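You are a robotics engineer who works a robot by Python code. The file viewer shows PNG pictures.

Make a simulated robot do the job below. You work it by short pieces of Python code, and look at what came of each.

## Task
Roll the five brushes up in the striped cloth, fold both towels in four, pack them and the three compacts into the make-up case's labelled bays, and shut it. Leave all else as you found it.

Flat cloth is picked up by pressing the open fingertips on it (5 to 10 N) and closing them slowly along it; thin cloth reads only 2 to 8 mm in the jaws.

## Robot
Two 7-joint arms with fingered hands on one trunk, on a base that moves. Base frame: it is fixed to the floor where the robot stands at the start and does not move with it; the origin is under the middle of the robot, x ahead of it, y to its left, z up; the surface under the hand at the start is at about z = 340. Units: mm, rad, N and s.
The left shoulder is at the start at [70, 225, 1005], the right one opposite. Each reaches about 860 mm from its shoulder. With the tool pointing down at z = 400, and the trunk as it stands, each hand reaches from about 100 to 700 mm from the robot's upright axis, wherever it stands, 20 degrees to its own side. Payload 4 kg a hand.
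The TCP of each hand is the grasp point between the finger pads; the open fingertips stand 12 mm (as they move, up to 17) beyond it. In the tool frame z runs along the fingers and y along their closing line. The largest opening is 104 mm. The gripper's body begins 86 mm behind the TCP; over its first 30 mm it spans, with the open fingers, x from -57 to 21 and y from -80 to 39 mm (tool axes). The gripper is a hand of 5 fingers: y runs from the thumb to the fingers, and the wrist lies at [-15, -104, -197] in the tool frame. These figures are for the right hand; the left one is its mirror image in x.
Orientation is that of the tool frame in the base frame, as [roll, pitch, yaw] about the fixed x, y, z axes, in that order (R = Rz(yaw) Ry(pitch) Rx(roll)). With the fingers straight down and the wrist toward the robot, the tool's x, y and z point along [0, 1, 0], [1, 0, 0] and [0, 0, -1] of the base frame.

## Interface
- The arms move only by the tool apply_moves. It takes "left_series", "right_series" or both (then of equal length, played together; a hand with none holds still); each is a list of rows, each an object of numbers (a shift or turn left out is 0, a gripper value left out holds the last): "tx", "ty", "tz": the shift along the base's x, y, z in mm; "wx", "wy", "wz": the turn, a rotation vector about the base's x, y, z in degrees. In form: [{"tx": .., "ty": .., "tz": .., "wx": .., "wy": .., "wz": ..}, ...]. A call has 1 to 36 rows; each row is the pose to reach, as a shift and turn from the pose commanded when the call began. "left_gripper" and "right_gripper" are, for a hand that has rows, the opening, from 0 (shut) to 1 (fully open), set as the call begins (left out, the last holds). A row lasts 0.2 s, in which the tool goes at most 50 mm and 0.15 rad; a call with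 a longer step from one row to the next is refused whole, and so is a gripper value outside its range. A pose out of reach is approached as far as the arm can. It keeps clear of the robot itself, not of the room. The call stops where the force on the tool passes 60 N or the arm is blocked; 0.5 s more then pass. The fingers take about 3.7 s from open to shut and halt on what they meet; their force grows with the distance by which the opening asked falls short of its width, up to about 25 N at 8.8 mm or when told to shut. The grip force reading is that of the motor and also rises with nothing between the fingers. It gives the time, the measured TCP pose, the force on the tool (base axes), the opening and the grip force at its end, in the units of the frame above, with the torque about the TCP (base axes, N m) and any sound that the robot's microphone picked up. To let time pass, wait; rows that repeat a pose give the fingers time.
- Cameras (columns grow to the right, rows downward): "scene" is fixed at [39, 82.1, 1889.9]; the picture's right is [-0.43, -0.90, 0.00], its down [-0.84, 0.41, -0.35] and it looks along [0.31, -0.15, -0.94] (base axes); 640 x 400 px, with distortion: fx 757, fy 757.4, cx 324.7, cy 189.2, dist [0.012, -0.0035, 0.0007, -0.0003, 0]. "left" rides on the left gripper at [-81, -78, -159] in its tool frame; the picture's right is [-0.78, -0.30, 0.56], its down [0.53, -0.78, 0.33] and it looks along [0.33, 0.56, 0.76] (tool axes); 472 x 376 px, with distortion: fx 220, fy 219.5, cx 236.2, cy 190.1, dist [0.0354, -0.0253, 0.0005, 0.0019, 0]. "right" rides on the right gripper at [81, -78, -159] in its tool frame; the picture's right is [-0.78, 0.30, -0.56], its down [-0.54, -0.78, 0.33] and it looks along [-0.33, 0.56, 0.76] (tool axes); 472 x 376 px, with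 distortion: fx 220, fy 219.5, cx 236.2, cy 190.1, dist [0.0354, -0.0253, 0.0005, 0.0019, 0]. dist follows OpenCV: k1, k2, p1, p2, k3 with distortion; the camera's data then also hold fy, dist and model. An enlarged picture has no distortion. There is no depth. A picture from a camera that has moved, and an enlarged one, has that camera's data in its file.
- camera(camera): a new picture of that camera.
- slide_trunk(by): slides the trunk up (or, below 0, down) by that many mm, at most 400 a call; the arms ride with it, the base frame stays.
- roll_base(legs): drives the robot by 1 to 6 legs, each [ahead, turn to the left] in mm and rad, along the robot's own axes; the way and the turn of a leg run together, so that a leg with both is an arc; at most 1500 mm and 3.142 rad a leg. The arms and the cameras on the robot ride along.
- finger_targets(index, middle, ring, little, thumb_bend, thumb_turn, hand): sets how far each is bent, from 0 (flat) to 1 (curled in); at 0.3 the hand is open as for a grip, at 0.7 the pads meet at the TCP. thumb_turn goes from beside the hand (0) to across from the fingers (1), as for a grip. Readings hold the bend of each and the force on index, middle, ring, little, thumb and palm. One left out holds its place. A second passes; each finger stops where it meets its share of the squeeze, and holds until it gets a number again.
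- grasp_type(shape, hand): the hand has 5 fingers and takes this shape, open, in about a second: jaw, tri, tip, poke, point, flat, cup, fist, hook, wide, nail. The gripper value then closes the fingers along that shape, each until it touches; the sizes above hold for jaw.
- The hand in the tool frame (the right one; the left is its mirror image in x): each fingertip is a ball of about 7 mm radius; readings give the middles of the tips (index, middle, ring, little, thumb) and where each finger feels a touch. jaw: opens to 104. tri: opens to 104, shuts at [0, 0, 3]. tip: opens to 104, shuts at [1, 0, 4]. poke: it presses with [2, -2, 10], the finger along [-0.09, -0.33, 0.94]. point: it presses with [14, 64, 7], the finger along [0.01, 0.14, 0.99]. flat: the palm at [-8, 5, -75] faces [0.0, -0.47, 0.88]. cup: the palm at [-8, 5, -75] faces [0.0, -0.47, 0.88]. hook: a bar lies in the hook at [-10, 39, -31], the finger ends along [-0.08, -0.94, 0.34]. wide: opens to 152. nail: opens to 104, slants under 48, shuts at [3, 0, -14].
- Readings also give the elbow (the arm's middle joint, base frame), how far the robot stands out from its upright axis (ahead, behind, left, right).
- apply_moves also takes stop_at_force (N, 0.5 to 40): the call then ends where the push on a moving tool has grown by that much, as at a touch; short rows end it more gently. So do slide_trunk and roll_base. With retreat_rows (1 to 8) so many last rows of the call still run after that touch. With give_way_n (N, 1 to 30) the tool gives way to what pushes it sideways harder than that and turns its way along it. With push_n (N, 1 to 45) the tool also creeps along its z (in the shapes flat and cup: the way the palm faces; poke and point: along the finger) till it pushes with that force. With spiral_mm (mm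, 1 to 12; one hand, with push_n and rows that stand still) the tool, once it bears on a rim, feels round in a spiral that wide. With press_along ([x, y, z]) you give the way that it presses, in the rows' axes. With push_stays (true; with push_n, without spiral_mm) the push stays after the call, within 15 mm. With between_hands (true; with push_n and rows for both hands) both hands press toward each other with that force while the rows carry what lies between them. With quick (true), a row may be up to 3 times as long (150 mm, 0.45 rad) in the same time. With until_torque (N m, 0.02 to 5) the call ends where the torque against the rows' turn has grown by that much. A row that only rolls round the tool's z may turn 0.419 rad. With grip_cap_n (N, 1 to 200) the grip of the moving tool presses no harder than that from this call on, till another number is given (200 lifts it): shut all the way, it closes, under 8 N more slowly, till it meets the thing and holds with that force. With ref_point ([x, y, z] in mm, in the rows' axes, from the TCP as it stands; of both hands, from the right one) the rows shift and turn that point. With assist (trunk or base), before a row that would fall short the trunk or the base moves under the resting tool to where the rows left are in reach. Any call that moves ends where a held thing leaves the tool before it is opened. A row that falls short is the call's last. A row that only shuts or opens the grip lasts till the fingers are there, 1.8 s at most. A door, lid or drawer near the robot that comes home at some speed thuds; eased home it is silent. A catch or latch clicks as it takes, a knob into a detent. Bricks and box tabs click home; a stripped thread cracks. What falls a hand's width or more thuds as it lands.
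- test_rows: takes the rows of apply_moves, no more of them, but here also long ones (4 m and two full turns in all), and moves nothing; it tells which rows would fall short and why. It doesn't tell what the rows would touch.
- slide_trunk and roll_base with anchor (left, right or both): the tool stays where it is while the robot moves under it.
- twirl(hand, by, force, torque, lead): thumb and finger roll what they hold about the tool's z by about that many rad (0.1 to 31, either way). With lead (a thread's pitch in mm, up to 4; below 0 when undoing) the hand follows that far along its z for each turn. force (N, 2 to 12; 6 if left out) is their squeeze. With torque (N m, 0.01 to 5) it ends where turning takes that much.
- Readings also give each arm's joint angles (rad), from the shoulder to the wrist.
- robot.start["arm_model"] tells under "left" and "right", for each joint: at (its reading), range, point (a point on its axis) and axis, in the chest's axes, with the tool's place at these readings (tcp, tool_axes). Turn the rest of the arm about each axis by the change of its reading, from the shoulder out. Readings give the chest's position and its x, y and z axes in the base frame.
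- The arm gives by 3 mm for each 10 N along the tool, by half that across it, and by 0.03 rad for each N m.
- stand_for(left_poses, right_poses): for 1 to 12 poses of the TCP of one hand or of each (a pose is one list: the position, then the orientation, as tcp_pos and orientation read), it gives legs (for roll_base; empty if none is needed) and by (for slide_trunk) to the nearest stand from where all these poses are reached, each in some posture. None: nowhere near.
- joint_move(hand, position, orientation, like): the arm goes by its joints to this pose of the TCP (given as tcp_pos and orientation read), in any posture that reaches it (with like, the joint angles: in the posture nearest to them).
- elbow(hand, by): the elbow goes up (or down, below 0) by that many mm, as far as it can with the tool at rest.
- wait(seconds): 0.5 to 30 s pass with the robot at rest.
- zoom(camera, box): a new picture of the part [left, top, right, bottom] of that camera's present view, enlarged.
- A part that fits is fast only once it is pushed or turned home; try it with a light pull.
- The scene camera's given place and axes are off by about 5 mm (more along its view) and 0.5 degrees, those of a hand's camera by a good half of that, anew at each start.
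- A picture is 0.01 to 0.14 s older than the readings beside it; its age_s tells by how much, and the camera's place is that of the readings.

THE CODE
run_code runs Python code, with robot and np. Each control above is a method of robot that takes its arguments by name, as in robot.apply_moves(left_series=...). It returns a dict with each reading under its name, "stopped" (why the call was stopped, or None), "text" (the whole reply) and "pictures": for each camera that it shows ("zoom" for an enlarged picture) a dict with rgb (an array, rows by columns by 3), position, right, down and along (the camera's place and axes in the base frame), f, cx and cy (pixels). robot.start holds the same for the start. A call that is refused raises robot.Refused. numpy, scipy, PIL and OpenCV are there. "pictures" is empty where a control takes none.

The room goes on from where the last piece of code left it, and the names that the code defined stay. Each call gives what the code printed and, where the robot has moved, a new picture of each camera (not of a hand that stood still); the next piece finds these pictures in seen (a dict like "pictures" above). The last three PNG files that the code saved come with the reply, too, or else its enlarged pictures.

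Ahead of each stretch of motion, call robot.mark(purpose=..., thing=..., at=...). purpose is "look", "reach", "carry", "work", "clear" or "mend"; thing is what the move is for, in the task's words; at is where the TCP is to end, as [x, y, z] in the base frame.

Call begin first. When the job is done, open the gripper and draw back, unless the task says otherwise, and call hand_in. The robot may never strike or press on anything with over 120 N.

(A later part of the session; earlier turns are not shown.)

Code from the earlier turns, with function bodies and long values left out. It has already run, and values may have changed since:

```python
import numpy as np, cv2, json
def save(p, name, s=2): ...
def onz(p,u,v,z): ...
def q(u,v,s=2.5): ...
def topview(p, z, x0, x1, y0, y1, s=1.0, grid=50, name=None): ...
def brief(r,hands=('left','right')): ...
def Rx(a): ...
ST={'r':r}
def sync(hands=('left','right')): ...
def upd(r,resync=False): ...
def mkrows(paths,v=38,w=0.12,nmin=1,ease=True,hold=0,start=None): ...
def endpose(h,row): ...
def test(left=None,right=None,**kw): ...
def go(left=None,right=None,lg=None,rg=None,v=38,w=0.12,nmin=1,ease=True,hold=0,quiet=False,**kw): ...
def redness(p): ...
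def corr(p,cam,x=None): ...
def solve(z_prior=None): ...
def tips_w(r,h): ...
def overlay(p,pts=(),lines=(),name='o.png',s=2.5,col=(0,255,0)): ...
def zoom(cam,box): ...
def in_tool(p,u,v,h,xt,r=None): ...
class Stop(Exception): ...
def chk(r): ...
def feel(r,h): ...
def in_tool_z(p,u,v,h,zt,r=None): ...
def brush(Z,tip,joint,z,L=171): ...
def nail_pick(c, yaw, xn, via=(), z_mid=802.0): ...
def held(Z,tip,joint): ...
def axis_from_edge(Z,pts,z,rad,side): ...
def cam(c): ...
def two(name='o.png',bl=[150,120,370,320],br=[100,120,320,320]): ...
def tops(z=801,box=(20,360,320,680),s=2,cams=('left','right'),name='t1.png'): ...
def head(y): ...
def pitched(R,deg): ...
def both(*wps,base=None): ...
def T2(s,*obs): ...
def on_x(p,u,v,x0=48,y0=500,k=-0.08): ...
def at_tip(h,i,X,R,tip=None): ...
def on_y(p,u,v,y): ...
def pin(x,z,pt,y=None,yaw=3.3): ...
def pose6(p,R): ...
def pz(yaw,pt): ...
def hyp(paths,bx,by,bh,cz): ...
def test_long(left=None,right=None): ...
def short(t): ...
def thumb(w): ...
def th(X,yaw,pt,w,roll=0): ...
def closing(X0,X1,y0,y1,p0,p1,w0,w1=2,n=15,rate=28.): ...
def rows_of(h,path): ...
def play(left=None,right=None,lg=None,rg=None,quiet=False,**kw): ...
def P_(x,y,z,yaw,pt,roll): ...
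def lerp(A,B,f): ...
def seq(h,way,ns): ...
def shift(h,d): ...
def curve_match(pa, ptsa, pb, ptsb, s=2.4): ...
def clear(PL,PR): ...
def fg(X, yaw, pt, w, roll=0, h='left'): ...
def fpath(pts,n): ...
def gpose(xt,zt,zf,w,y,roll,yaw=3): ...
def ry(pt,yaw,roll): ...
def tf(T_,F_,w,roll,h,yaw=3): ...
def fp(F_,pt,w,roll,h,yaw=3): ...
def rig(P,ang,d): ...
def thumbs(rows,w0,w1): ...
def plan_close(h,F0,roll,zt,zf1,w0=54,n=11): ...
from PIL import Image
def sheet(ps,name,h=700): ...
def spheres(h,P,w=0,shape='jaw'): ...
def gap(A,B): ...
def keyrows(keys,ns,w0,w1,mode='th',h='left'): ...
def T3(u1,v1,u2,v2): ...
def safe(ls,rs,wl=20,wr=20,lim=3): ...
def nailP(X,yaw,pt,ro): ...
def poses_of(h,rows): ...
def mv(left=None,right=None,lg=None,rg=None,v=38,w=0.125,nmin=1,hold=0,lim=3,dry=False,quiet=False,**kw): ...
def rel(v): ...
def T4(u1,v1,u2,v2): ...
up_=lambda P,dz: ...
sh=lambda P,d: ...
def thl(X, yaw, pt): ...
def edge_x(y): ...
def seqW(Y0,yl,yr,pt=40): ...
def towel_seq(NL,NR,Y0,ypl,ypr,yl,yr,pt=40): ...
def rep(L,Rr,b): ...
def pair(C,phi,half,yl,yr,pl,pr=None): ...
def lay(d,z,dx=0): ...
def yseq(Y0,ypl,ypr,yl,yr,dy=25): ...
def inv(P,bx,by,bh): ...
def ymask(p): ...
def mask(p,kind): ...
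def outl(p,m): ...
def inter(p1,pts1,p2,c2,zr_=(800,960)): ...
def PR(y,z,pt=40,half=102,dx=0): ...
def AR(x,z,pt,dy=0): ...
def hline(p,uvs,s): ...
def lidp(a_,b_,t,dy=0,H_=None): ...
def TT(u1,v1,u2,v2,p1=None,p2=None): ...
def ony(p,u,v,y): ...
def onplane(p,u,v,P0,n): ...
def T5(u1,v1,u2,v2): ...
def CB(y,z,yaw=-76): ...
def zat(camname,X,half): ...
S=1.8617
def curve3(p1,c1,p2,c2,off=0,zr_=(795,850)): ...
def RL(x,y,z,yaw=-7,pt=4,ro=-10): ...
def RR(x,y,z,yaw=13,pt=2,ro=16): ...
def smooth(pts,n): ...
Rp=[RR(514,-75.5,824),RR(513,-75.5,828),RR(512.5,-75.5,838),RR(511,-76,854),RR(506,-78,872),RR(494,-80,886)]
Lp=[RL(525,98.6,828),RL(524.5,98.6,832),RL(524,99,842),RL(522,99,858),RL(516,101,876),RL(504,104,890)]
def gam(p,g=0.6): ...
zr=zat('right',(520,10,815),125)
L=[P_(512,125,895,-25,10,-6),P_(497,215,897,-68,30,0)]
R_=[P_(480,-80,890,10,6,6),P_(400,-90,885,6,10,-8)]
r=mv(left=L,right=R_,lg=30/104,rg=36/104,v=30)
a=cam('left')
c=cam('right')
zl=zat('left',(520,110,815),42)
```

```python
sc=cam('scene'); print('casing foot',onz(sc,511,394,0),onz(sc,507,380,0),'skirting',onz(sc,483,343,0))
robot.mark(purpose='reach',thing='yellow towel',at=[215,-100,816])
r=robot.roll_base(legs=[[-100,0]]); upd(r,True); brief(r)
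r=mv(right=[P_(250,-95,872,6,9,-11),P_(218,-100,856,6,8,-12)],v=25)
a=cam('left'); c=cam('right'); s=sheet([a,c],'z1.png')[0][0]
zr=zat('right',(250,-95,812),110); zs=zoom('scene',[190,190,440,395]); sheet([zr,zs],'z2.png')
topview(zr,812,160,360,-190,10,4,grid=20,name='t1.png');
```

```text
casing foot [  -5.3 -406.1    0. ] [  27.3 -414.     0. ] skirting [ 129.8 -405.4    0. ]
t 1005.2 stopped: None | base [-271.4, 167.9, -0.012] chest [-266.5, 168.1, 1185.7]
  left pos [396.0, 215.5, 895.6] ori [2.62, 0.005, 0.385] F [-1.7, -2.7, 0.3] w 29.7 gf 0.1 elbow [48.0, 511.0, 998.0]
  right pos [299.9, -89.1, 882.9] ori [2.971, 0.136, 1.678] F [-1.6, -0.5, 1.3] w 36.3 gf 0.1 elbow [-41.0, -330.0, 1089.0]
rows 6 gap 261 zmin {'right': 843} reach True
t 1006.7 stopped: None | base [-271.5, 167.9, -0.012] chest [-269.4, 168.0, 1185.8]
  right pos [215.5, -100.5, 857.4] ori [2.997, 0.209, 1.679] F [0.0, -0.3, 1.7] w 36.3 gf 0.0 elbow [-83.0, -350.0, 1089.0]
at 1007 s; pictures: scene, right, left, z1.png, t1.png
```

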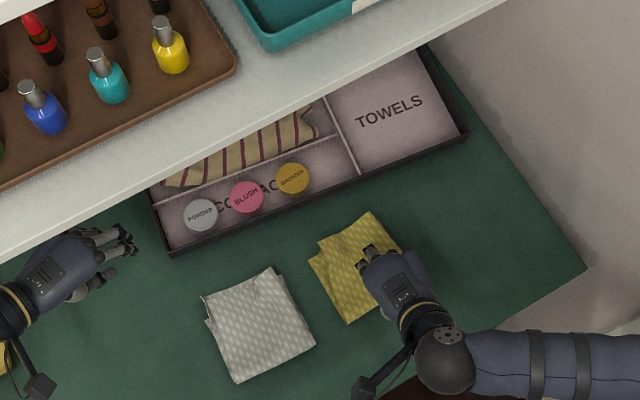

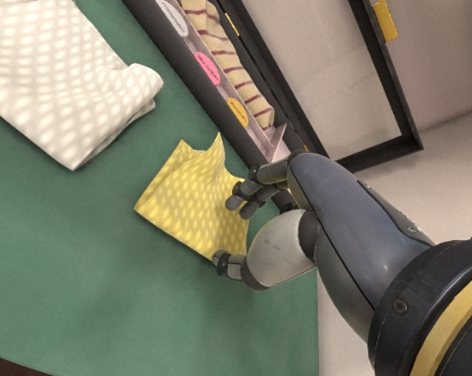

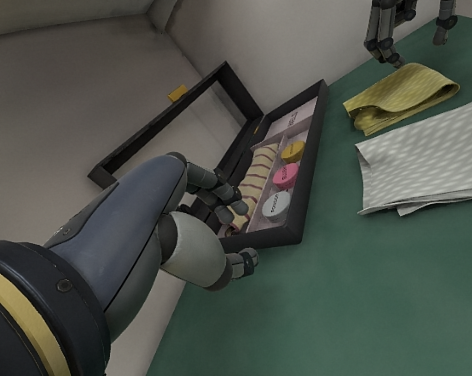

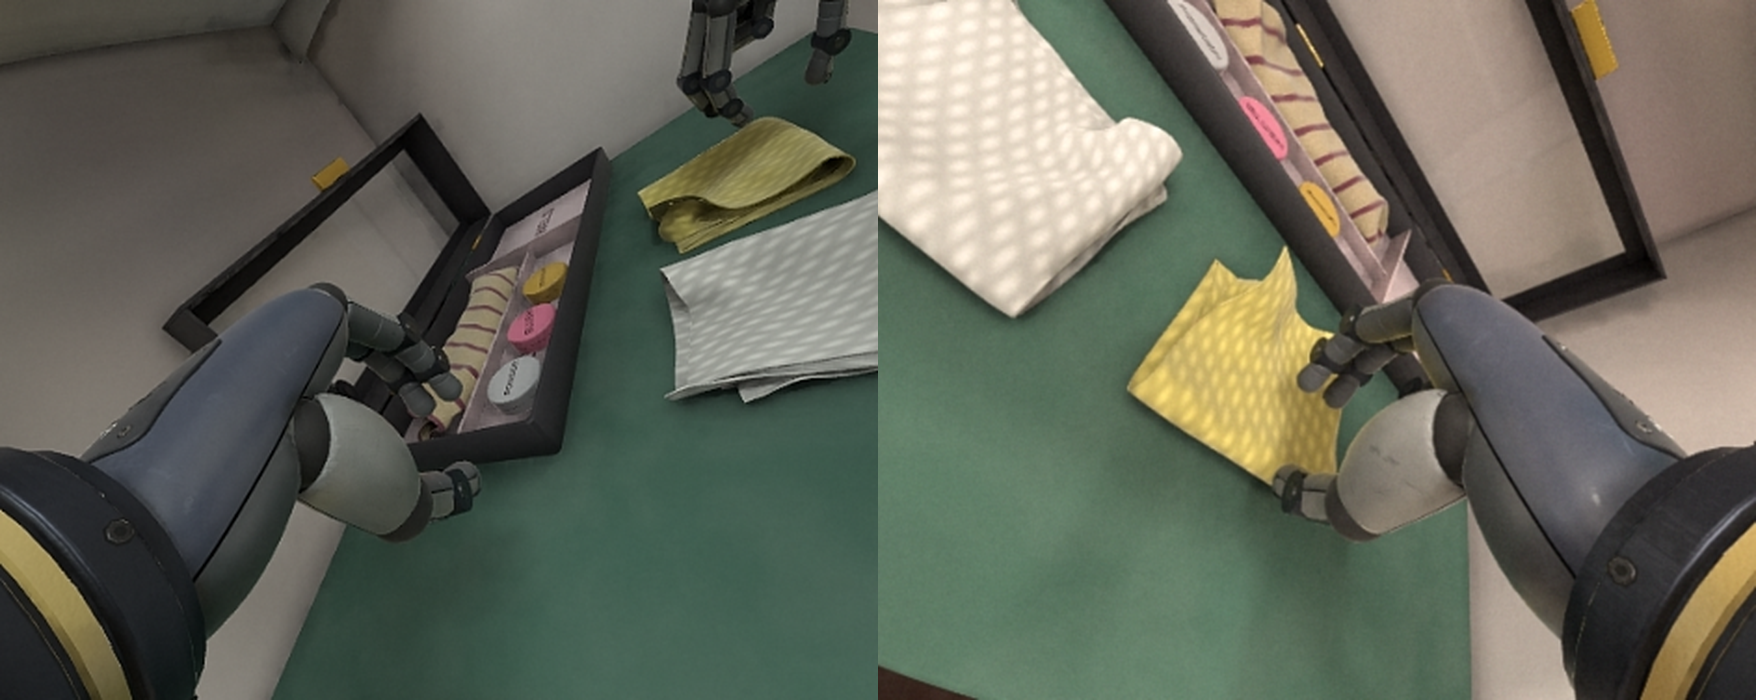

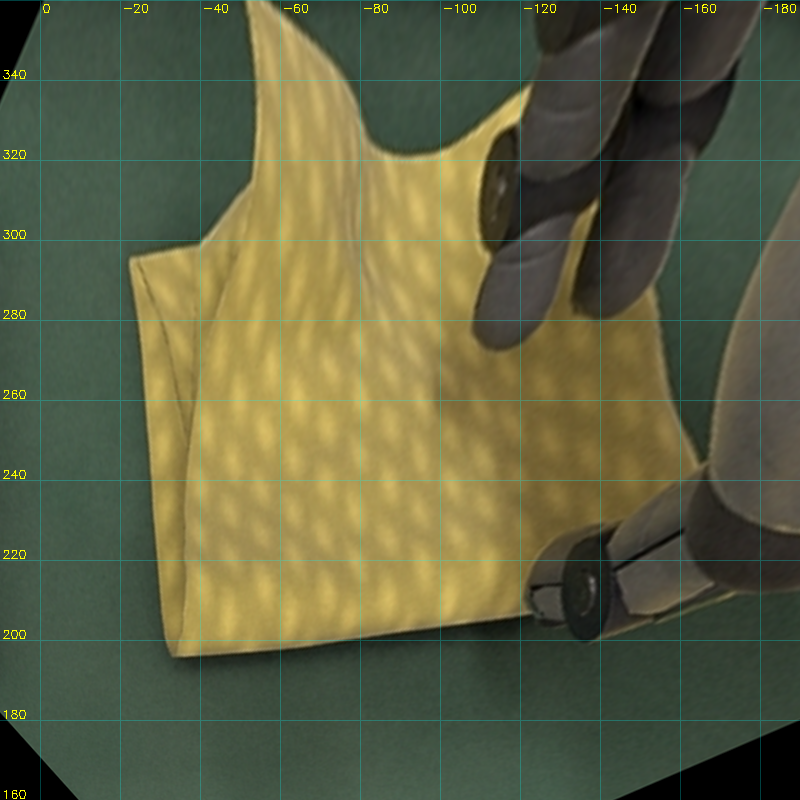

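```python
sync(['right'])
P1=th((192.5,-96,826),6.5,9,36,-10); P2=th((192.5,-96,809),6.5,9,36,-10)
r=mv(right=[P1,P2],v=16); print(tips_w(r,'right').round(1)[[0,1,4]]); feel(r,'right')
zl=zat('left',(230,-90,815),32); zr=zat('right',(230,-85,812),75); sheet([zl,zr],'z1.png')
```

```text
rows 5 gap 290 zmin {'right': 802} reach True
t 1008.5 stopped: None | base [-271.5, 167.9, -0.012] chest [-269.6, 168.1, 1186.0]
  right pos [217.8, -91.7, 816.6] ori [2.986, 0.178, 1.684] F [-2.9, 0.2, 3.4] w 36.5 gf 0.2 elbow [-80.0, -343.1, 1072.0]
[[242.1 -79.6 814.8]
 [244.9 -98.1 818.8]
 [193.2 -95.4 809.3]]
  forces [0.0, 0.0, 0.0, 0.0, 2.8, 0.1] touch [None, None, None, None, [3.6, -28.6, 11.6]] w 36.5 gf 0.2
at 1009 s; pictures: scene, right, z1.png
```

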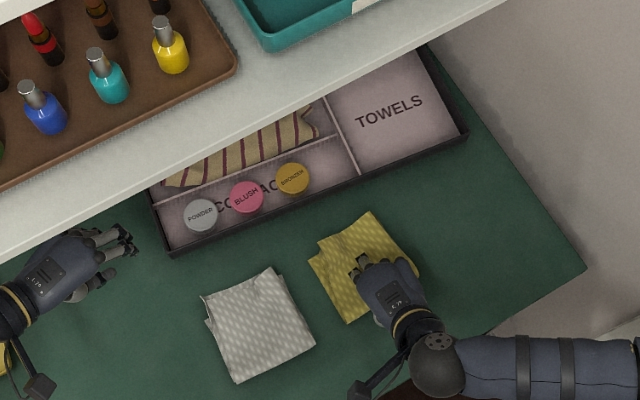

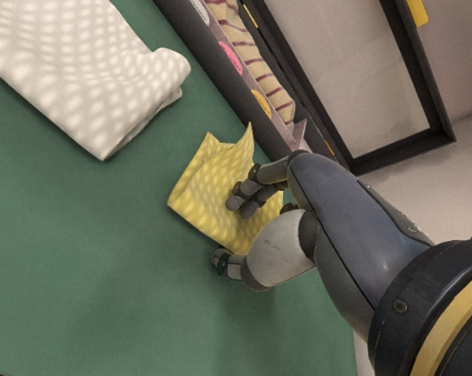

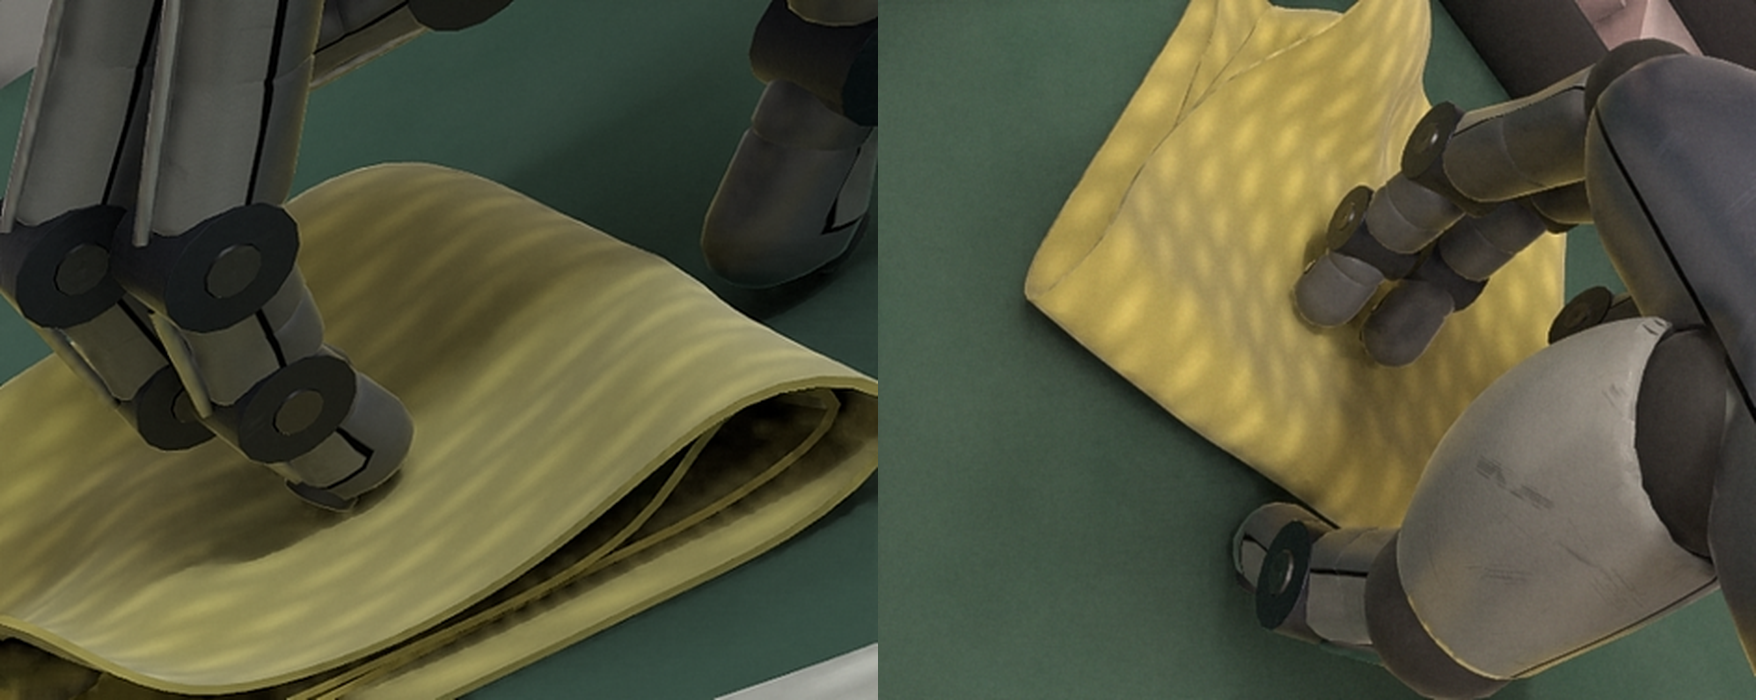

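```python
r=play(right=[th((192.5,-96,810.6),6.5,8,36,-10)],quiet=True) if False else r
Rr,ws=keyrows([((192.5,-96,810.8),6.5,8,-10),((197,-95.5,810.8),6.5,8,-9),((219,-93,812),6.5,13,-7),((219,-93,812),6.5,13,-7)],[1,6,2],36,0)
r=play(right=Rr,rg=0,grip_cap_n=18); print(tips_w(r,'right').round(1)[[0,1,4]]); feel(r,'right')
zl=zat('left',(240,-90,815),45); zr=zat('right',(240,-85,812),90); sheet([zl,zr],'z1.png')
```

```text
t 1010.8 stopped: None | base [-271.5, 167.9, -0.012] chest [-269.7, 168.0, 1185.9]
  right pos [225.8, -91.7, 816.2] ori [2.92, 0.123, 1.679] F [-0.9, -0.4, 2.0] w 0.0 gf 16.1 elbow [-89.0, -347.0, 1073.0]
[[ 230.9  -82.5  811.4]
 [ 232.3 -101.2  813.2]
 [ 216.2  -95.5  810.5]]
  forces [0.0, 0.0, 0.1, 0.0, 0.1, 0.1] touch None w 0.0 gf 16.1
at 1011 s; pictures: scene, right, z1.png
```

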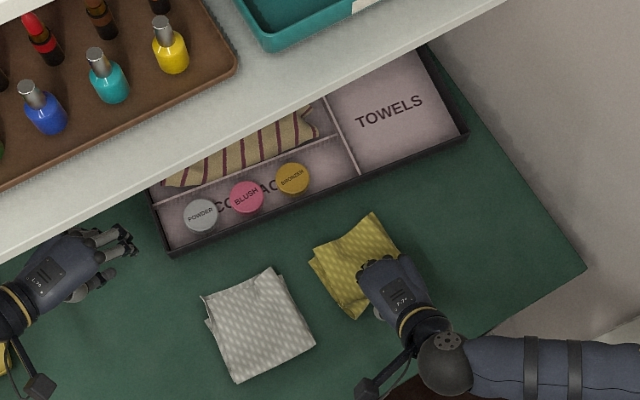

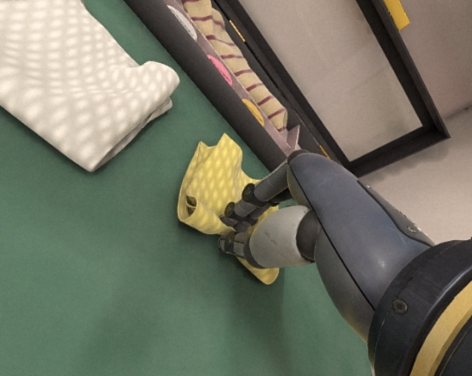

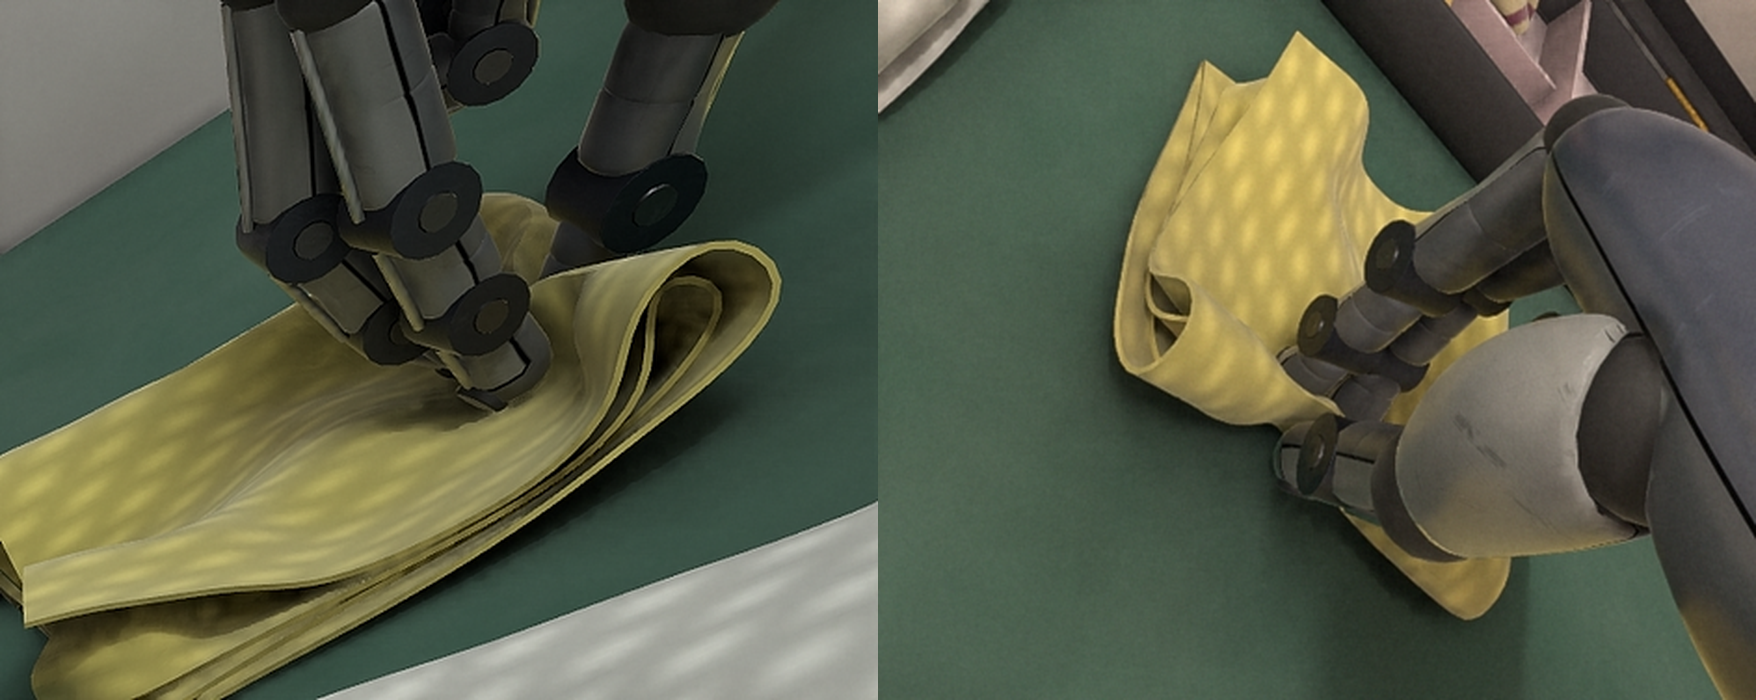

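```python
robot.mark(purpose='carry',thing='yellow towel',at=[440,-235,822])
r=mv(right=[P_(232,-91,840,6.5,16,-7),P_(256,-89,872,6.5,22,-7)],v=16); feel(r,'right')
zl=zat('left',(275,-90,840),65); zr=zat('right',(270,-85,835),100); sheet([zl,zr],'z1.png')
```

```text
rows 6 gap 282 zmin {'right': 813} reach True
t 1012.8 stopped: None | base [-271.5, 167.9, -0.012] chest [-269.6, 167.9, 1186.0]
  right pos [256.6, -89.6, 871.7] ori [2.76, 0.122, 1.683] F [-1.4, -0.7, -0.6] w 0.0 gf 17.9 elbow [-92.0, -352.0, 1082.0]
  forces [0.1, 0.1, 0.0, 0.0, 0.1, 0.1] touch None w 0.0 gf 17.9
at 1013 s; pictures: scene, right, z1.png
```

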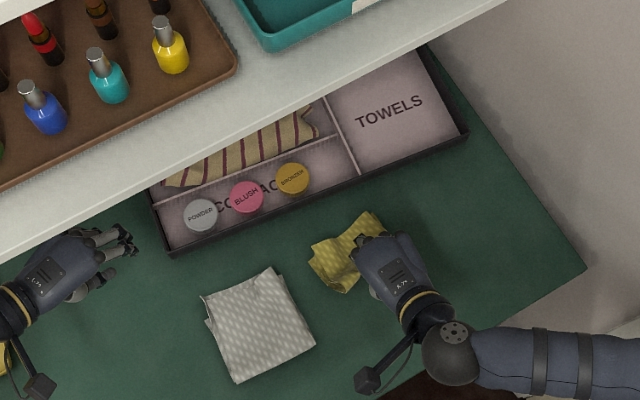

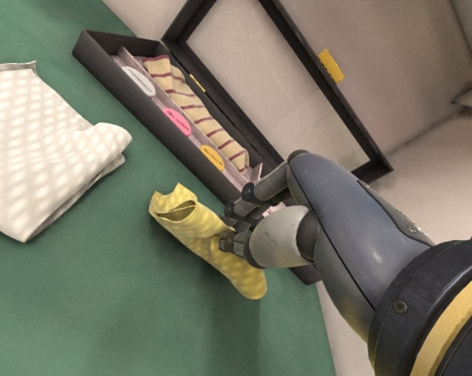

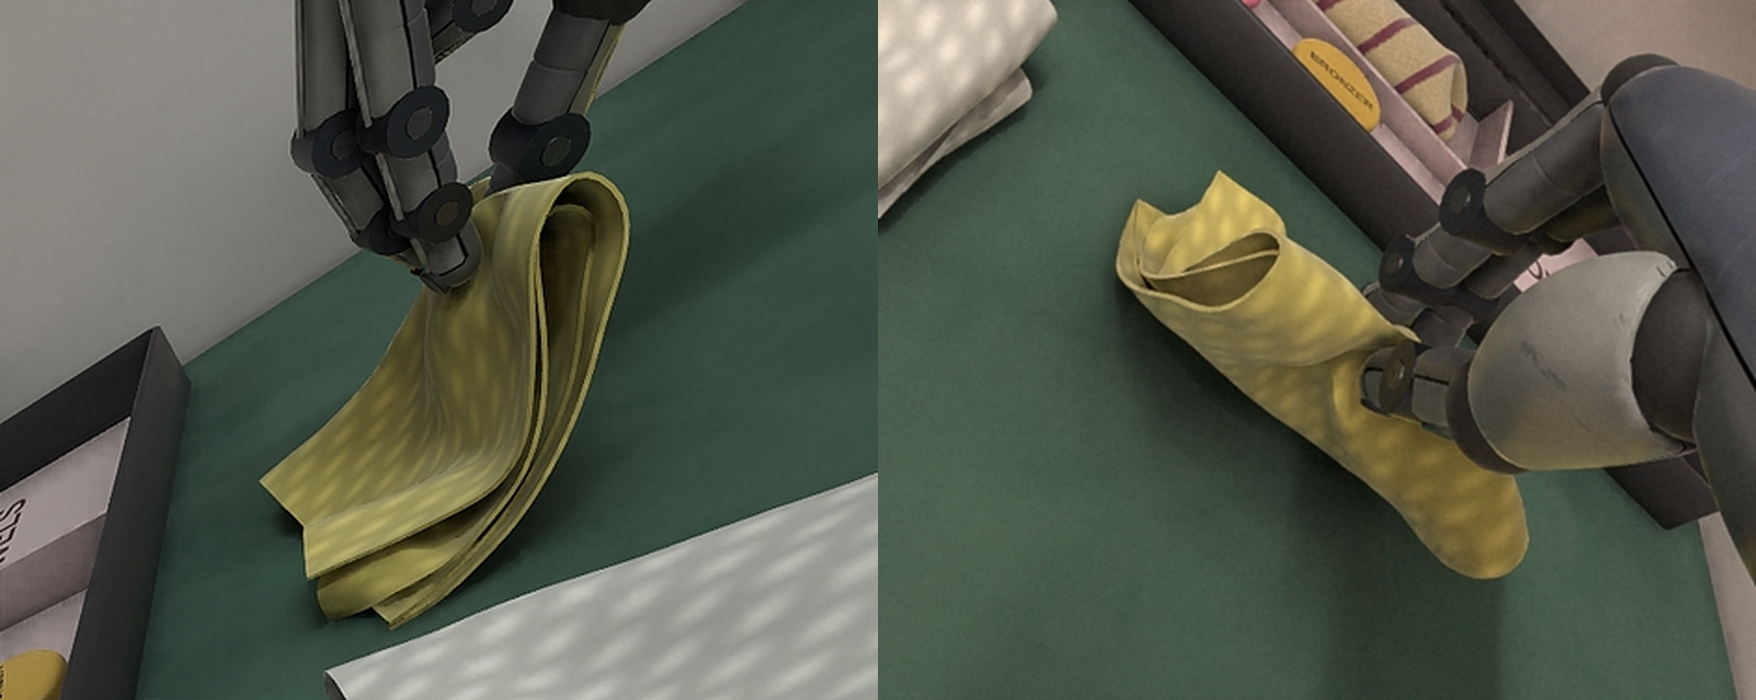

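```python
Rp=[P_(290,-89,925,6,26,-7),P_(345,-100,962,4,28,-7),P_(430,-160,966,1,28,-6),P_(500,-226,958,-2,28,-4),P_(515,-240,935,-2,28,-3)]
r=mv(right=Rp,v=30); feel(r,'right')
a=cam('left'); c=cam('right'); s=sheet([a,c],'z1.png')[0][0]
zl=zat('left',(515,-240,870),45); zr=zat('right',(515,-240,870),120); sheet([gam(zl,.75),gam(zr,.9)],'z2.png')
```

```text
rows 14 gap 271 zmin {'right': 874} reach True
t 1016.3 stopped: None | base [-271.5, 167.9, -0.012] chest [-269.5, 168.0, 1185.7]
  right pos [515.7, -241.0, 934.8] ori [2.651, 0.051, 1.533] F [-0.7, 0.6, 2.3] w 0.0 gf 17.9 elbow [25.0, -283.0, 1103.0]
  forces [0.1, 0.0, 0.1, 0.1, 0.0, 0.0] touch None w 0.0 gf 17.9
at 1017 s; pictures: scene, right, z1.png, z2.png
```

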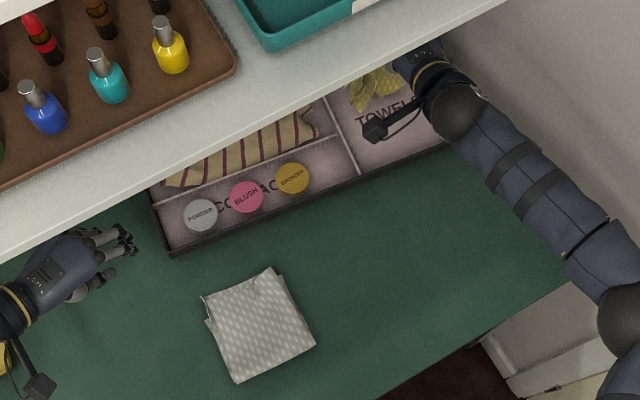

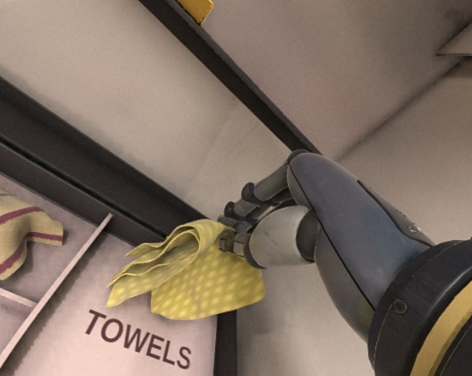

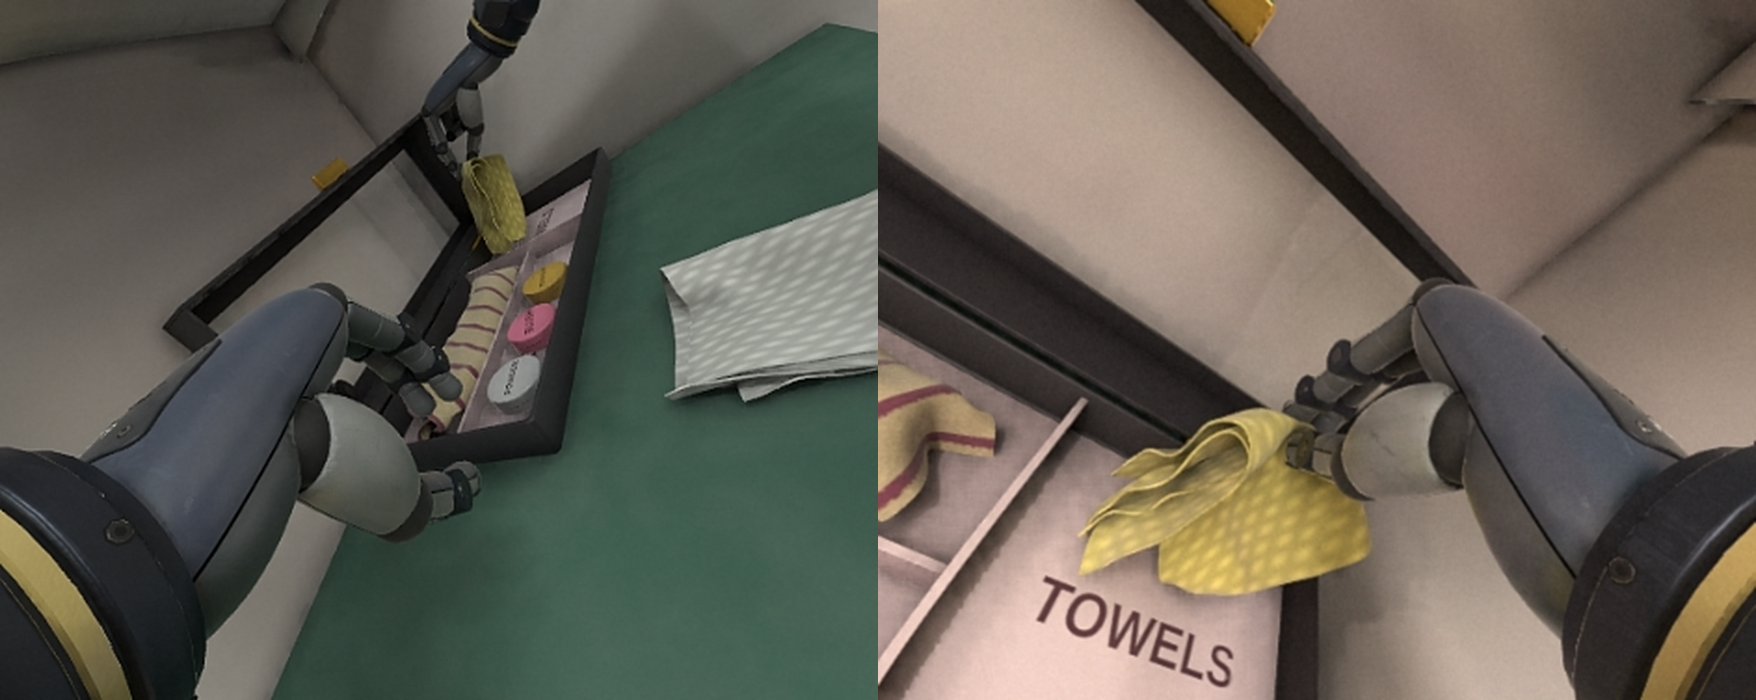

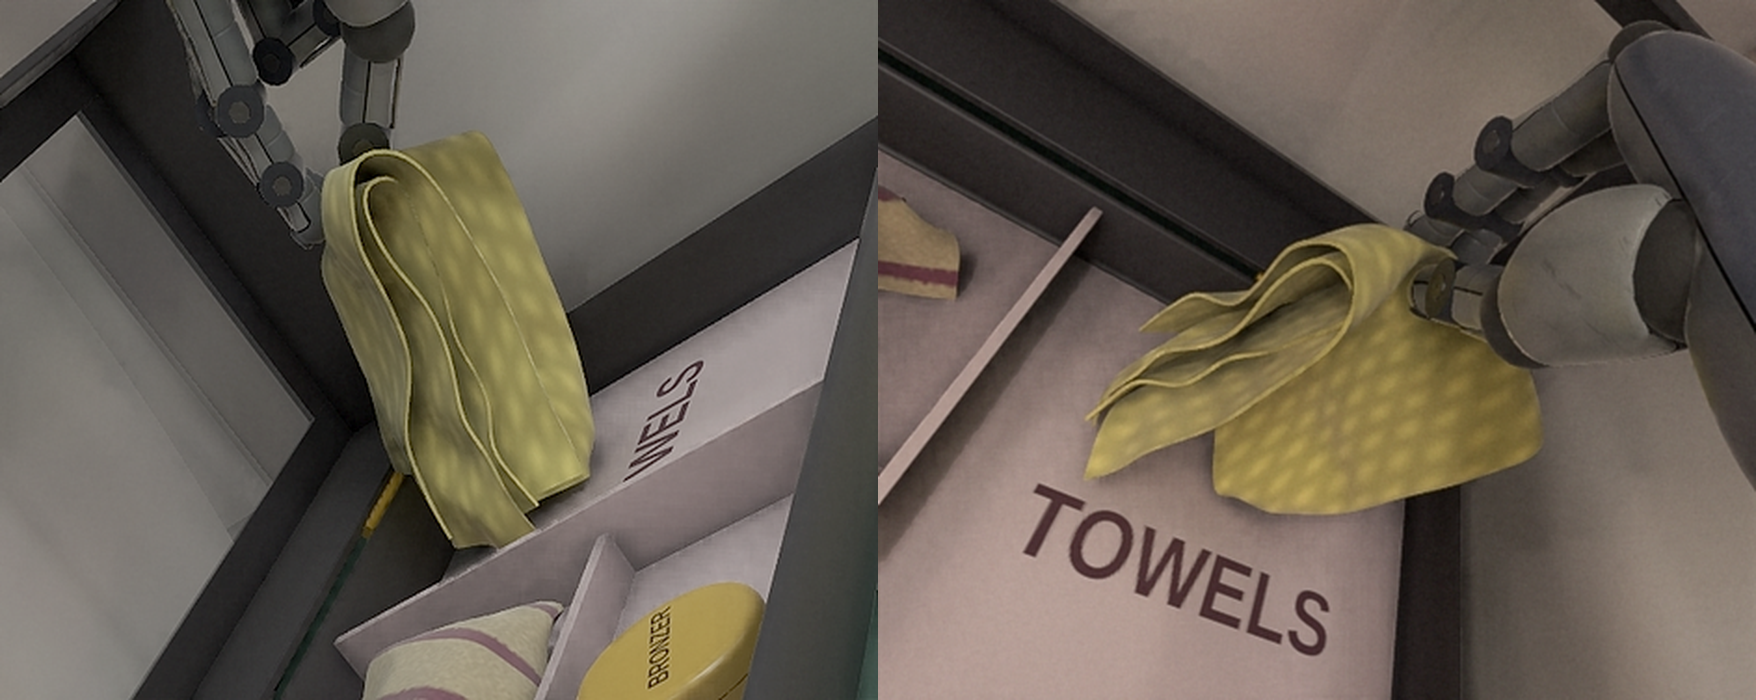

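```python
print('bottom-layer L corner',TT(588,475,1086,478)); print('2nd',TT(540,505,1088,418)); print('top-layer L corner',TT(452,542,1140,330)); print('spine L',TT(378,150,1335,236)); print('spine R',TT(485,135,1540,440))
for z in (825,835,845): print(z,onz(zr,*q(1217-878,490,S),z).round(1),onz(zr,*q(1290-878,513,S),z).round(1))
```

```text
bottom-layer L corner (array([ 480.7, -196.5,  820.1]), [1.4, 1.4])
2nd (array([ 496.2, -188.9,  822. ]), [1.2, 1.2])
top-layer L corner (array([ 529.6, -190.5,  825.6]), [0.9, 0.9])
spine L (array([ 478.6, -196.4,  942.1]), [4.6, 4.6])
spine R (array([ 485.8, -296.1,  911.2]), [3.5, 3.5])
825 [ 489.6 -234.7  825. ] [ 491.1 -262.6  825. ]
835 [ 484.1 -230.6  835. ] [ 485.5 -257.2  835. ]
845 [ 478.5 -226.6  845. ] [ 479.9 -251.8  845. ]
at 1017 s; pictures: none, as the robot has not moved
```

```python
for p in ((588,475,1217,490),(540,500,1086,478),(588,475,1290,513),(596,440,1290,513),(535,512,1086,478),(535,528,1088,418)): print(p,TT(*p))
zs=zoom('scene',[335,45,435,135]); zl=zat('left',(505,-220,835),22); zr=zat('right',(505,-220,835),55); print(sheet([gam(zl,.7),gam(zr,.9)],'z2.png')); save(gam(zs,.8),'z1.png',1.6)
```

```text
(588, 475, 1217, 490) (array([ 500.3, -243.5,  803.7]), [1.1, 1.1])
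(540, 500, 1086, 478) (array([ 490.1, -195.3,  818.8]), [6.8, 6.8])
(588, 475, 1290, 513) (array([ 513.3, -281.8,  789.6]), [2.1, 2.1])
(596, 440, 1290, 513) (array([ 503. , -274.7,  802.9]), [0.6, 0.6])
(535, 512, 1086, 478) (array([ 493. , -195.7,  815.6]), [7.9, 7.9])
(535, 528, 1088, 418) (array([ 501.6, -190. ,  815.2]), [0.0, 0.0])
([1.8617021276595744, 1.8617021276595744], [878, 878])
at 1017 s; pictures: z2.png, z1.png
```

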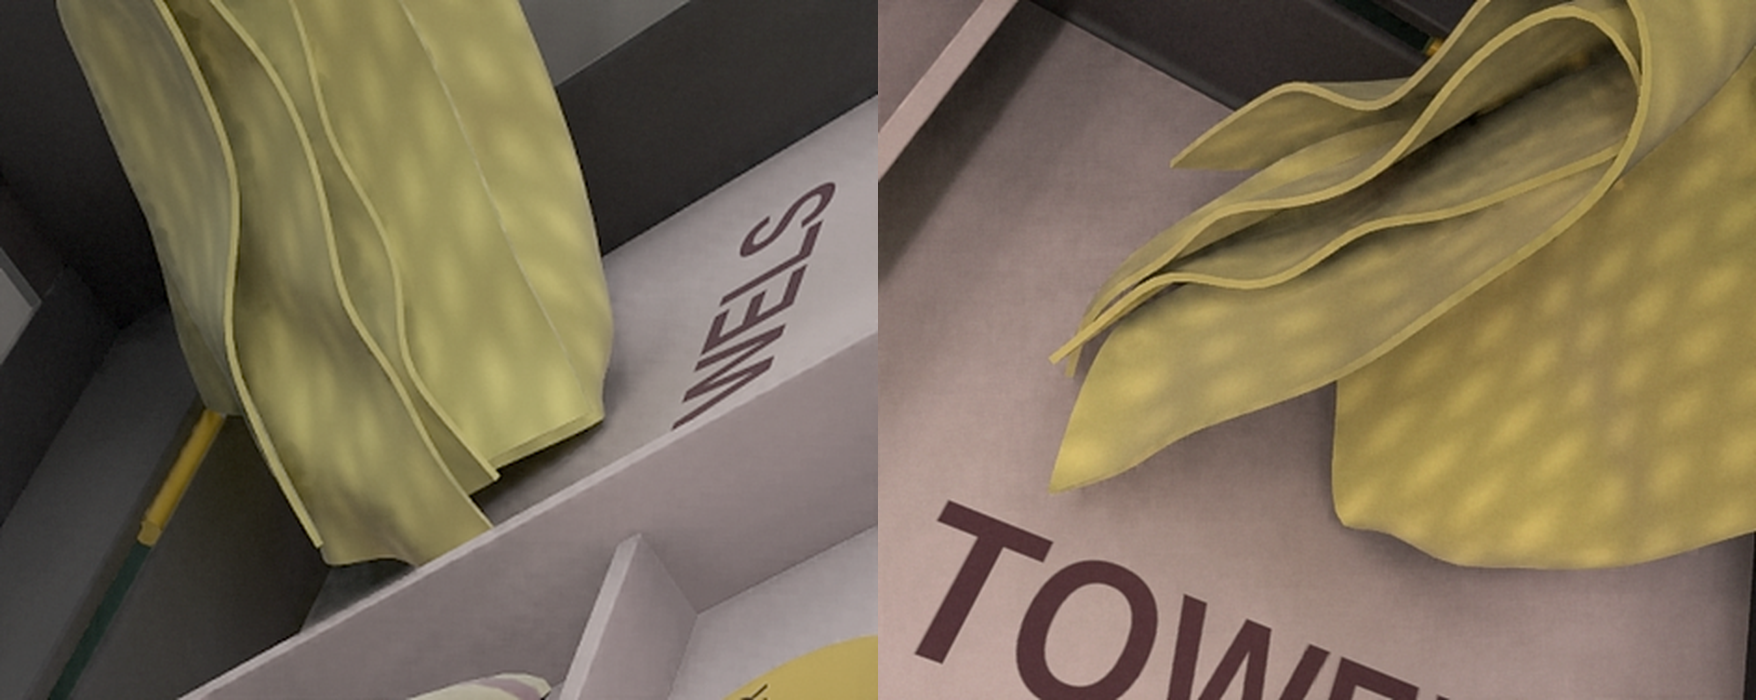

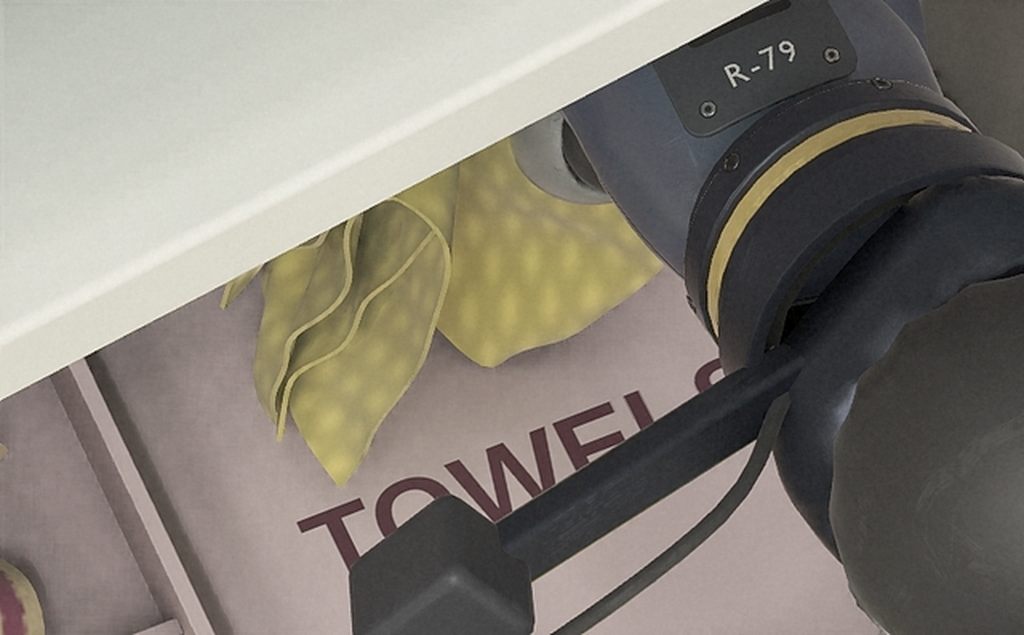

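```python
Rp=[P_(500,-240,956,-2,27,-6),P_(445,-238,966,-3,24,-10),P_(406,-238,954,-3,22,-12)]
lay=[P_(408,-238,937,-3,22,-12),P_(445,-238,918,-3,19,-11),P_(485,-238,884,-3,16,-10),P_(511,-238,850,-3,13,-9),P_(521,-238,826,-3,12,-9)]
bx,by,bh=ST['r']['robot x, y, heading']
for cz in (1186,1106): print(cz,test_long(right=hyp(Rp+lay+[P_(534,-238,826,-3,14,-9)],bx,by,bh,cz))[:200])
```

```text
1186 every row is in reach
1106 every row is in reach
at 1017 s; pictures: scene
```

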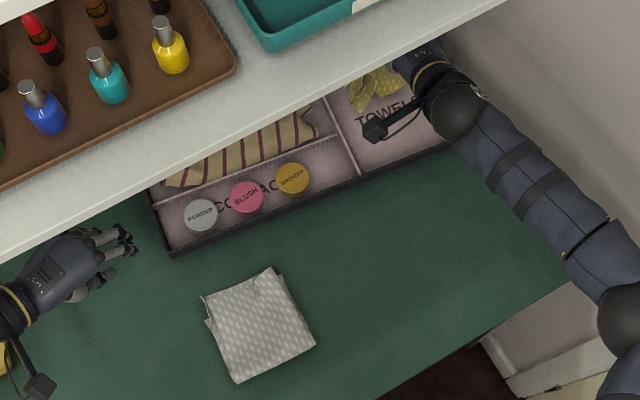

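```python
robot.mark(purpose='carry',thing='yellow towel',at=[521,-238,826])
r=mv(right=Rp+lay[:3],v=22); feel(r,'right')
a=cam('left'); c=cam('right'); s=sheet([a,c],'z1.png')[0][0]
zl=zat('left',(450,-240,840),45); zs=zoom('scene',[320,40,480,190]); sheet([gam(zl,.75),gam(zs,.9)],'z2.png')
```

```text
rows 13 gap 298 zmin {'right': 872} reach True
t 1020.0 stopped: None | base [-271.5, 167.9, -0.012] chest [-269.4, 168.0, 1185.8]
  right pos [485.7, -238.4, 883.9] ori [2.865, 0.17, 1.518] F [-1.0, -1.4, 1.4] w 0.0 gf 17.5 elbow [32.0, -275.0, 1103.0]
  forces [0.0, 0.0, 0.0, 0.0, 0.0, 0.0] touch None w 0.0 gf 17.5
at 1020 s; pictures: scene, right, z1.png
```

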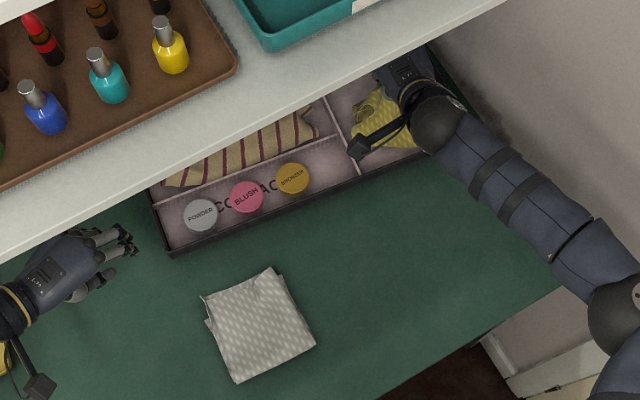

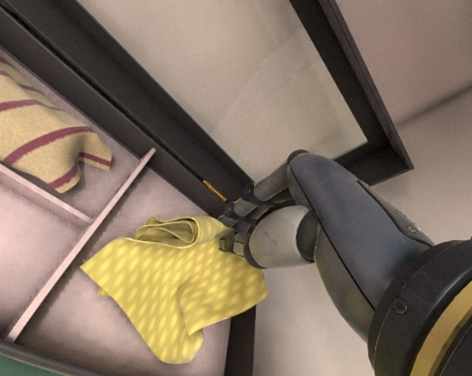

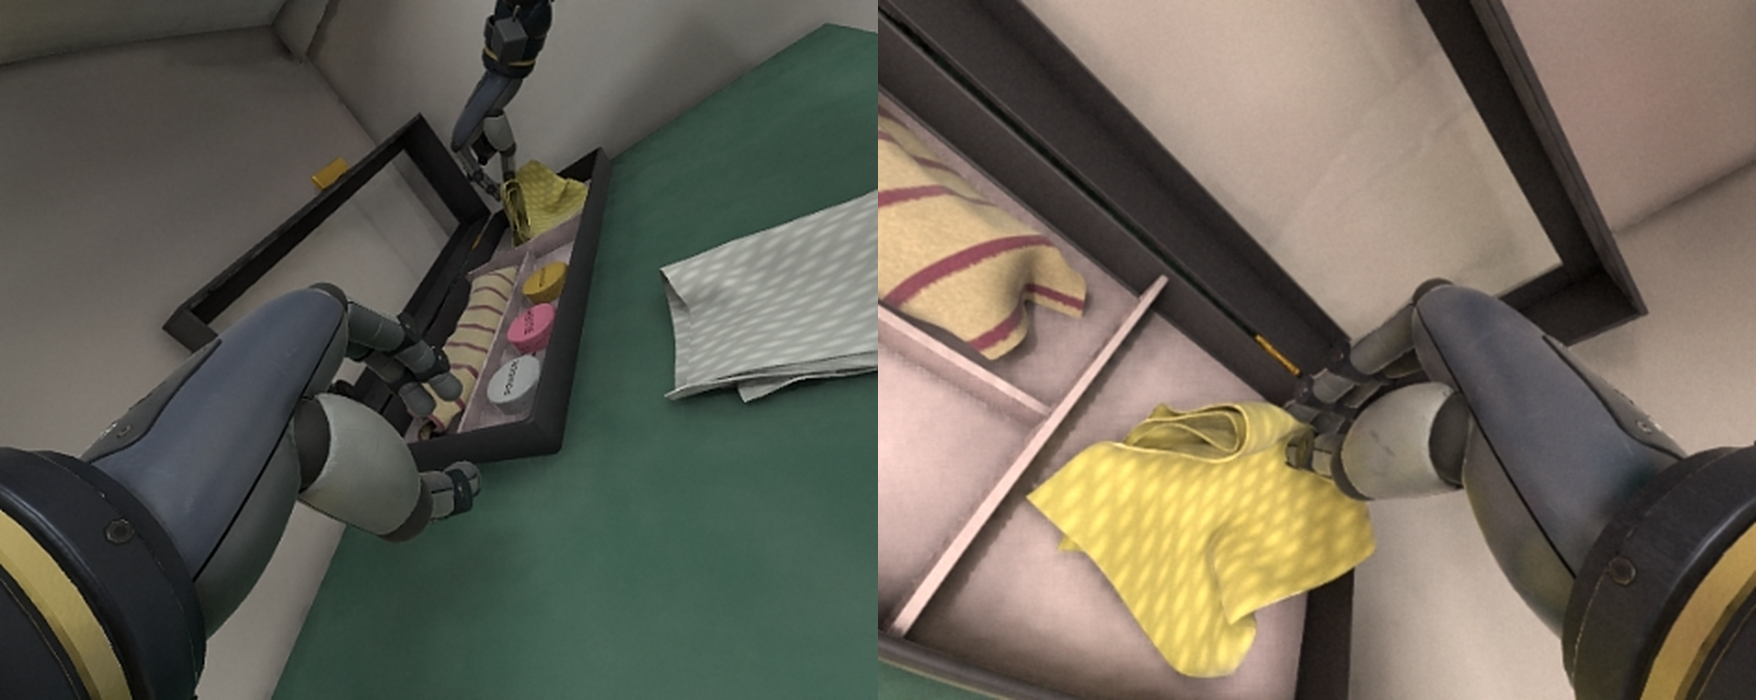

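```python
topview(c,810,370,580,-340,-130,4,grid=20,name='t1.png');
```

```text
at 1020 s; pictures: t1.png
```

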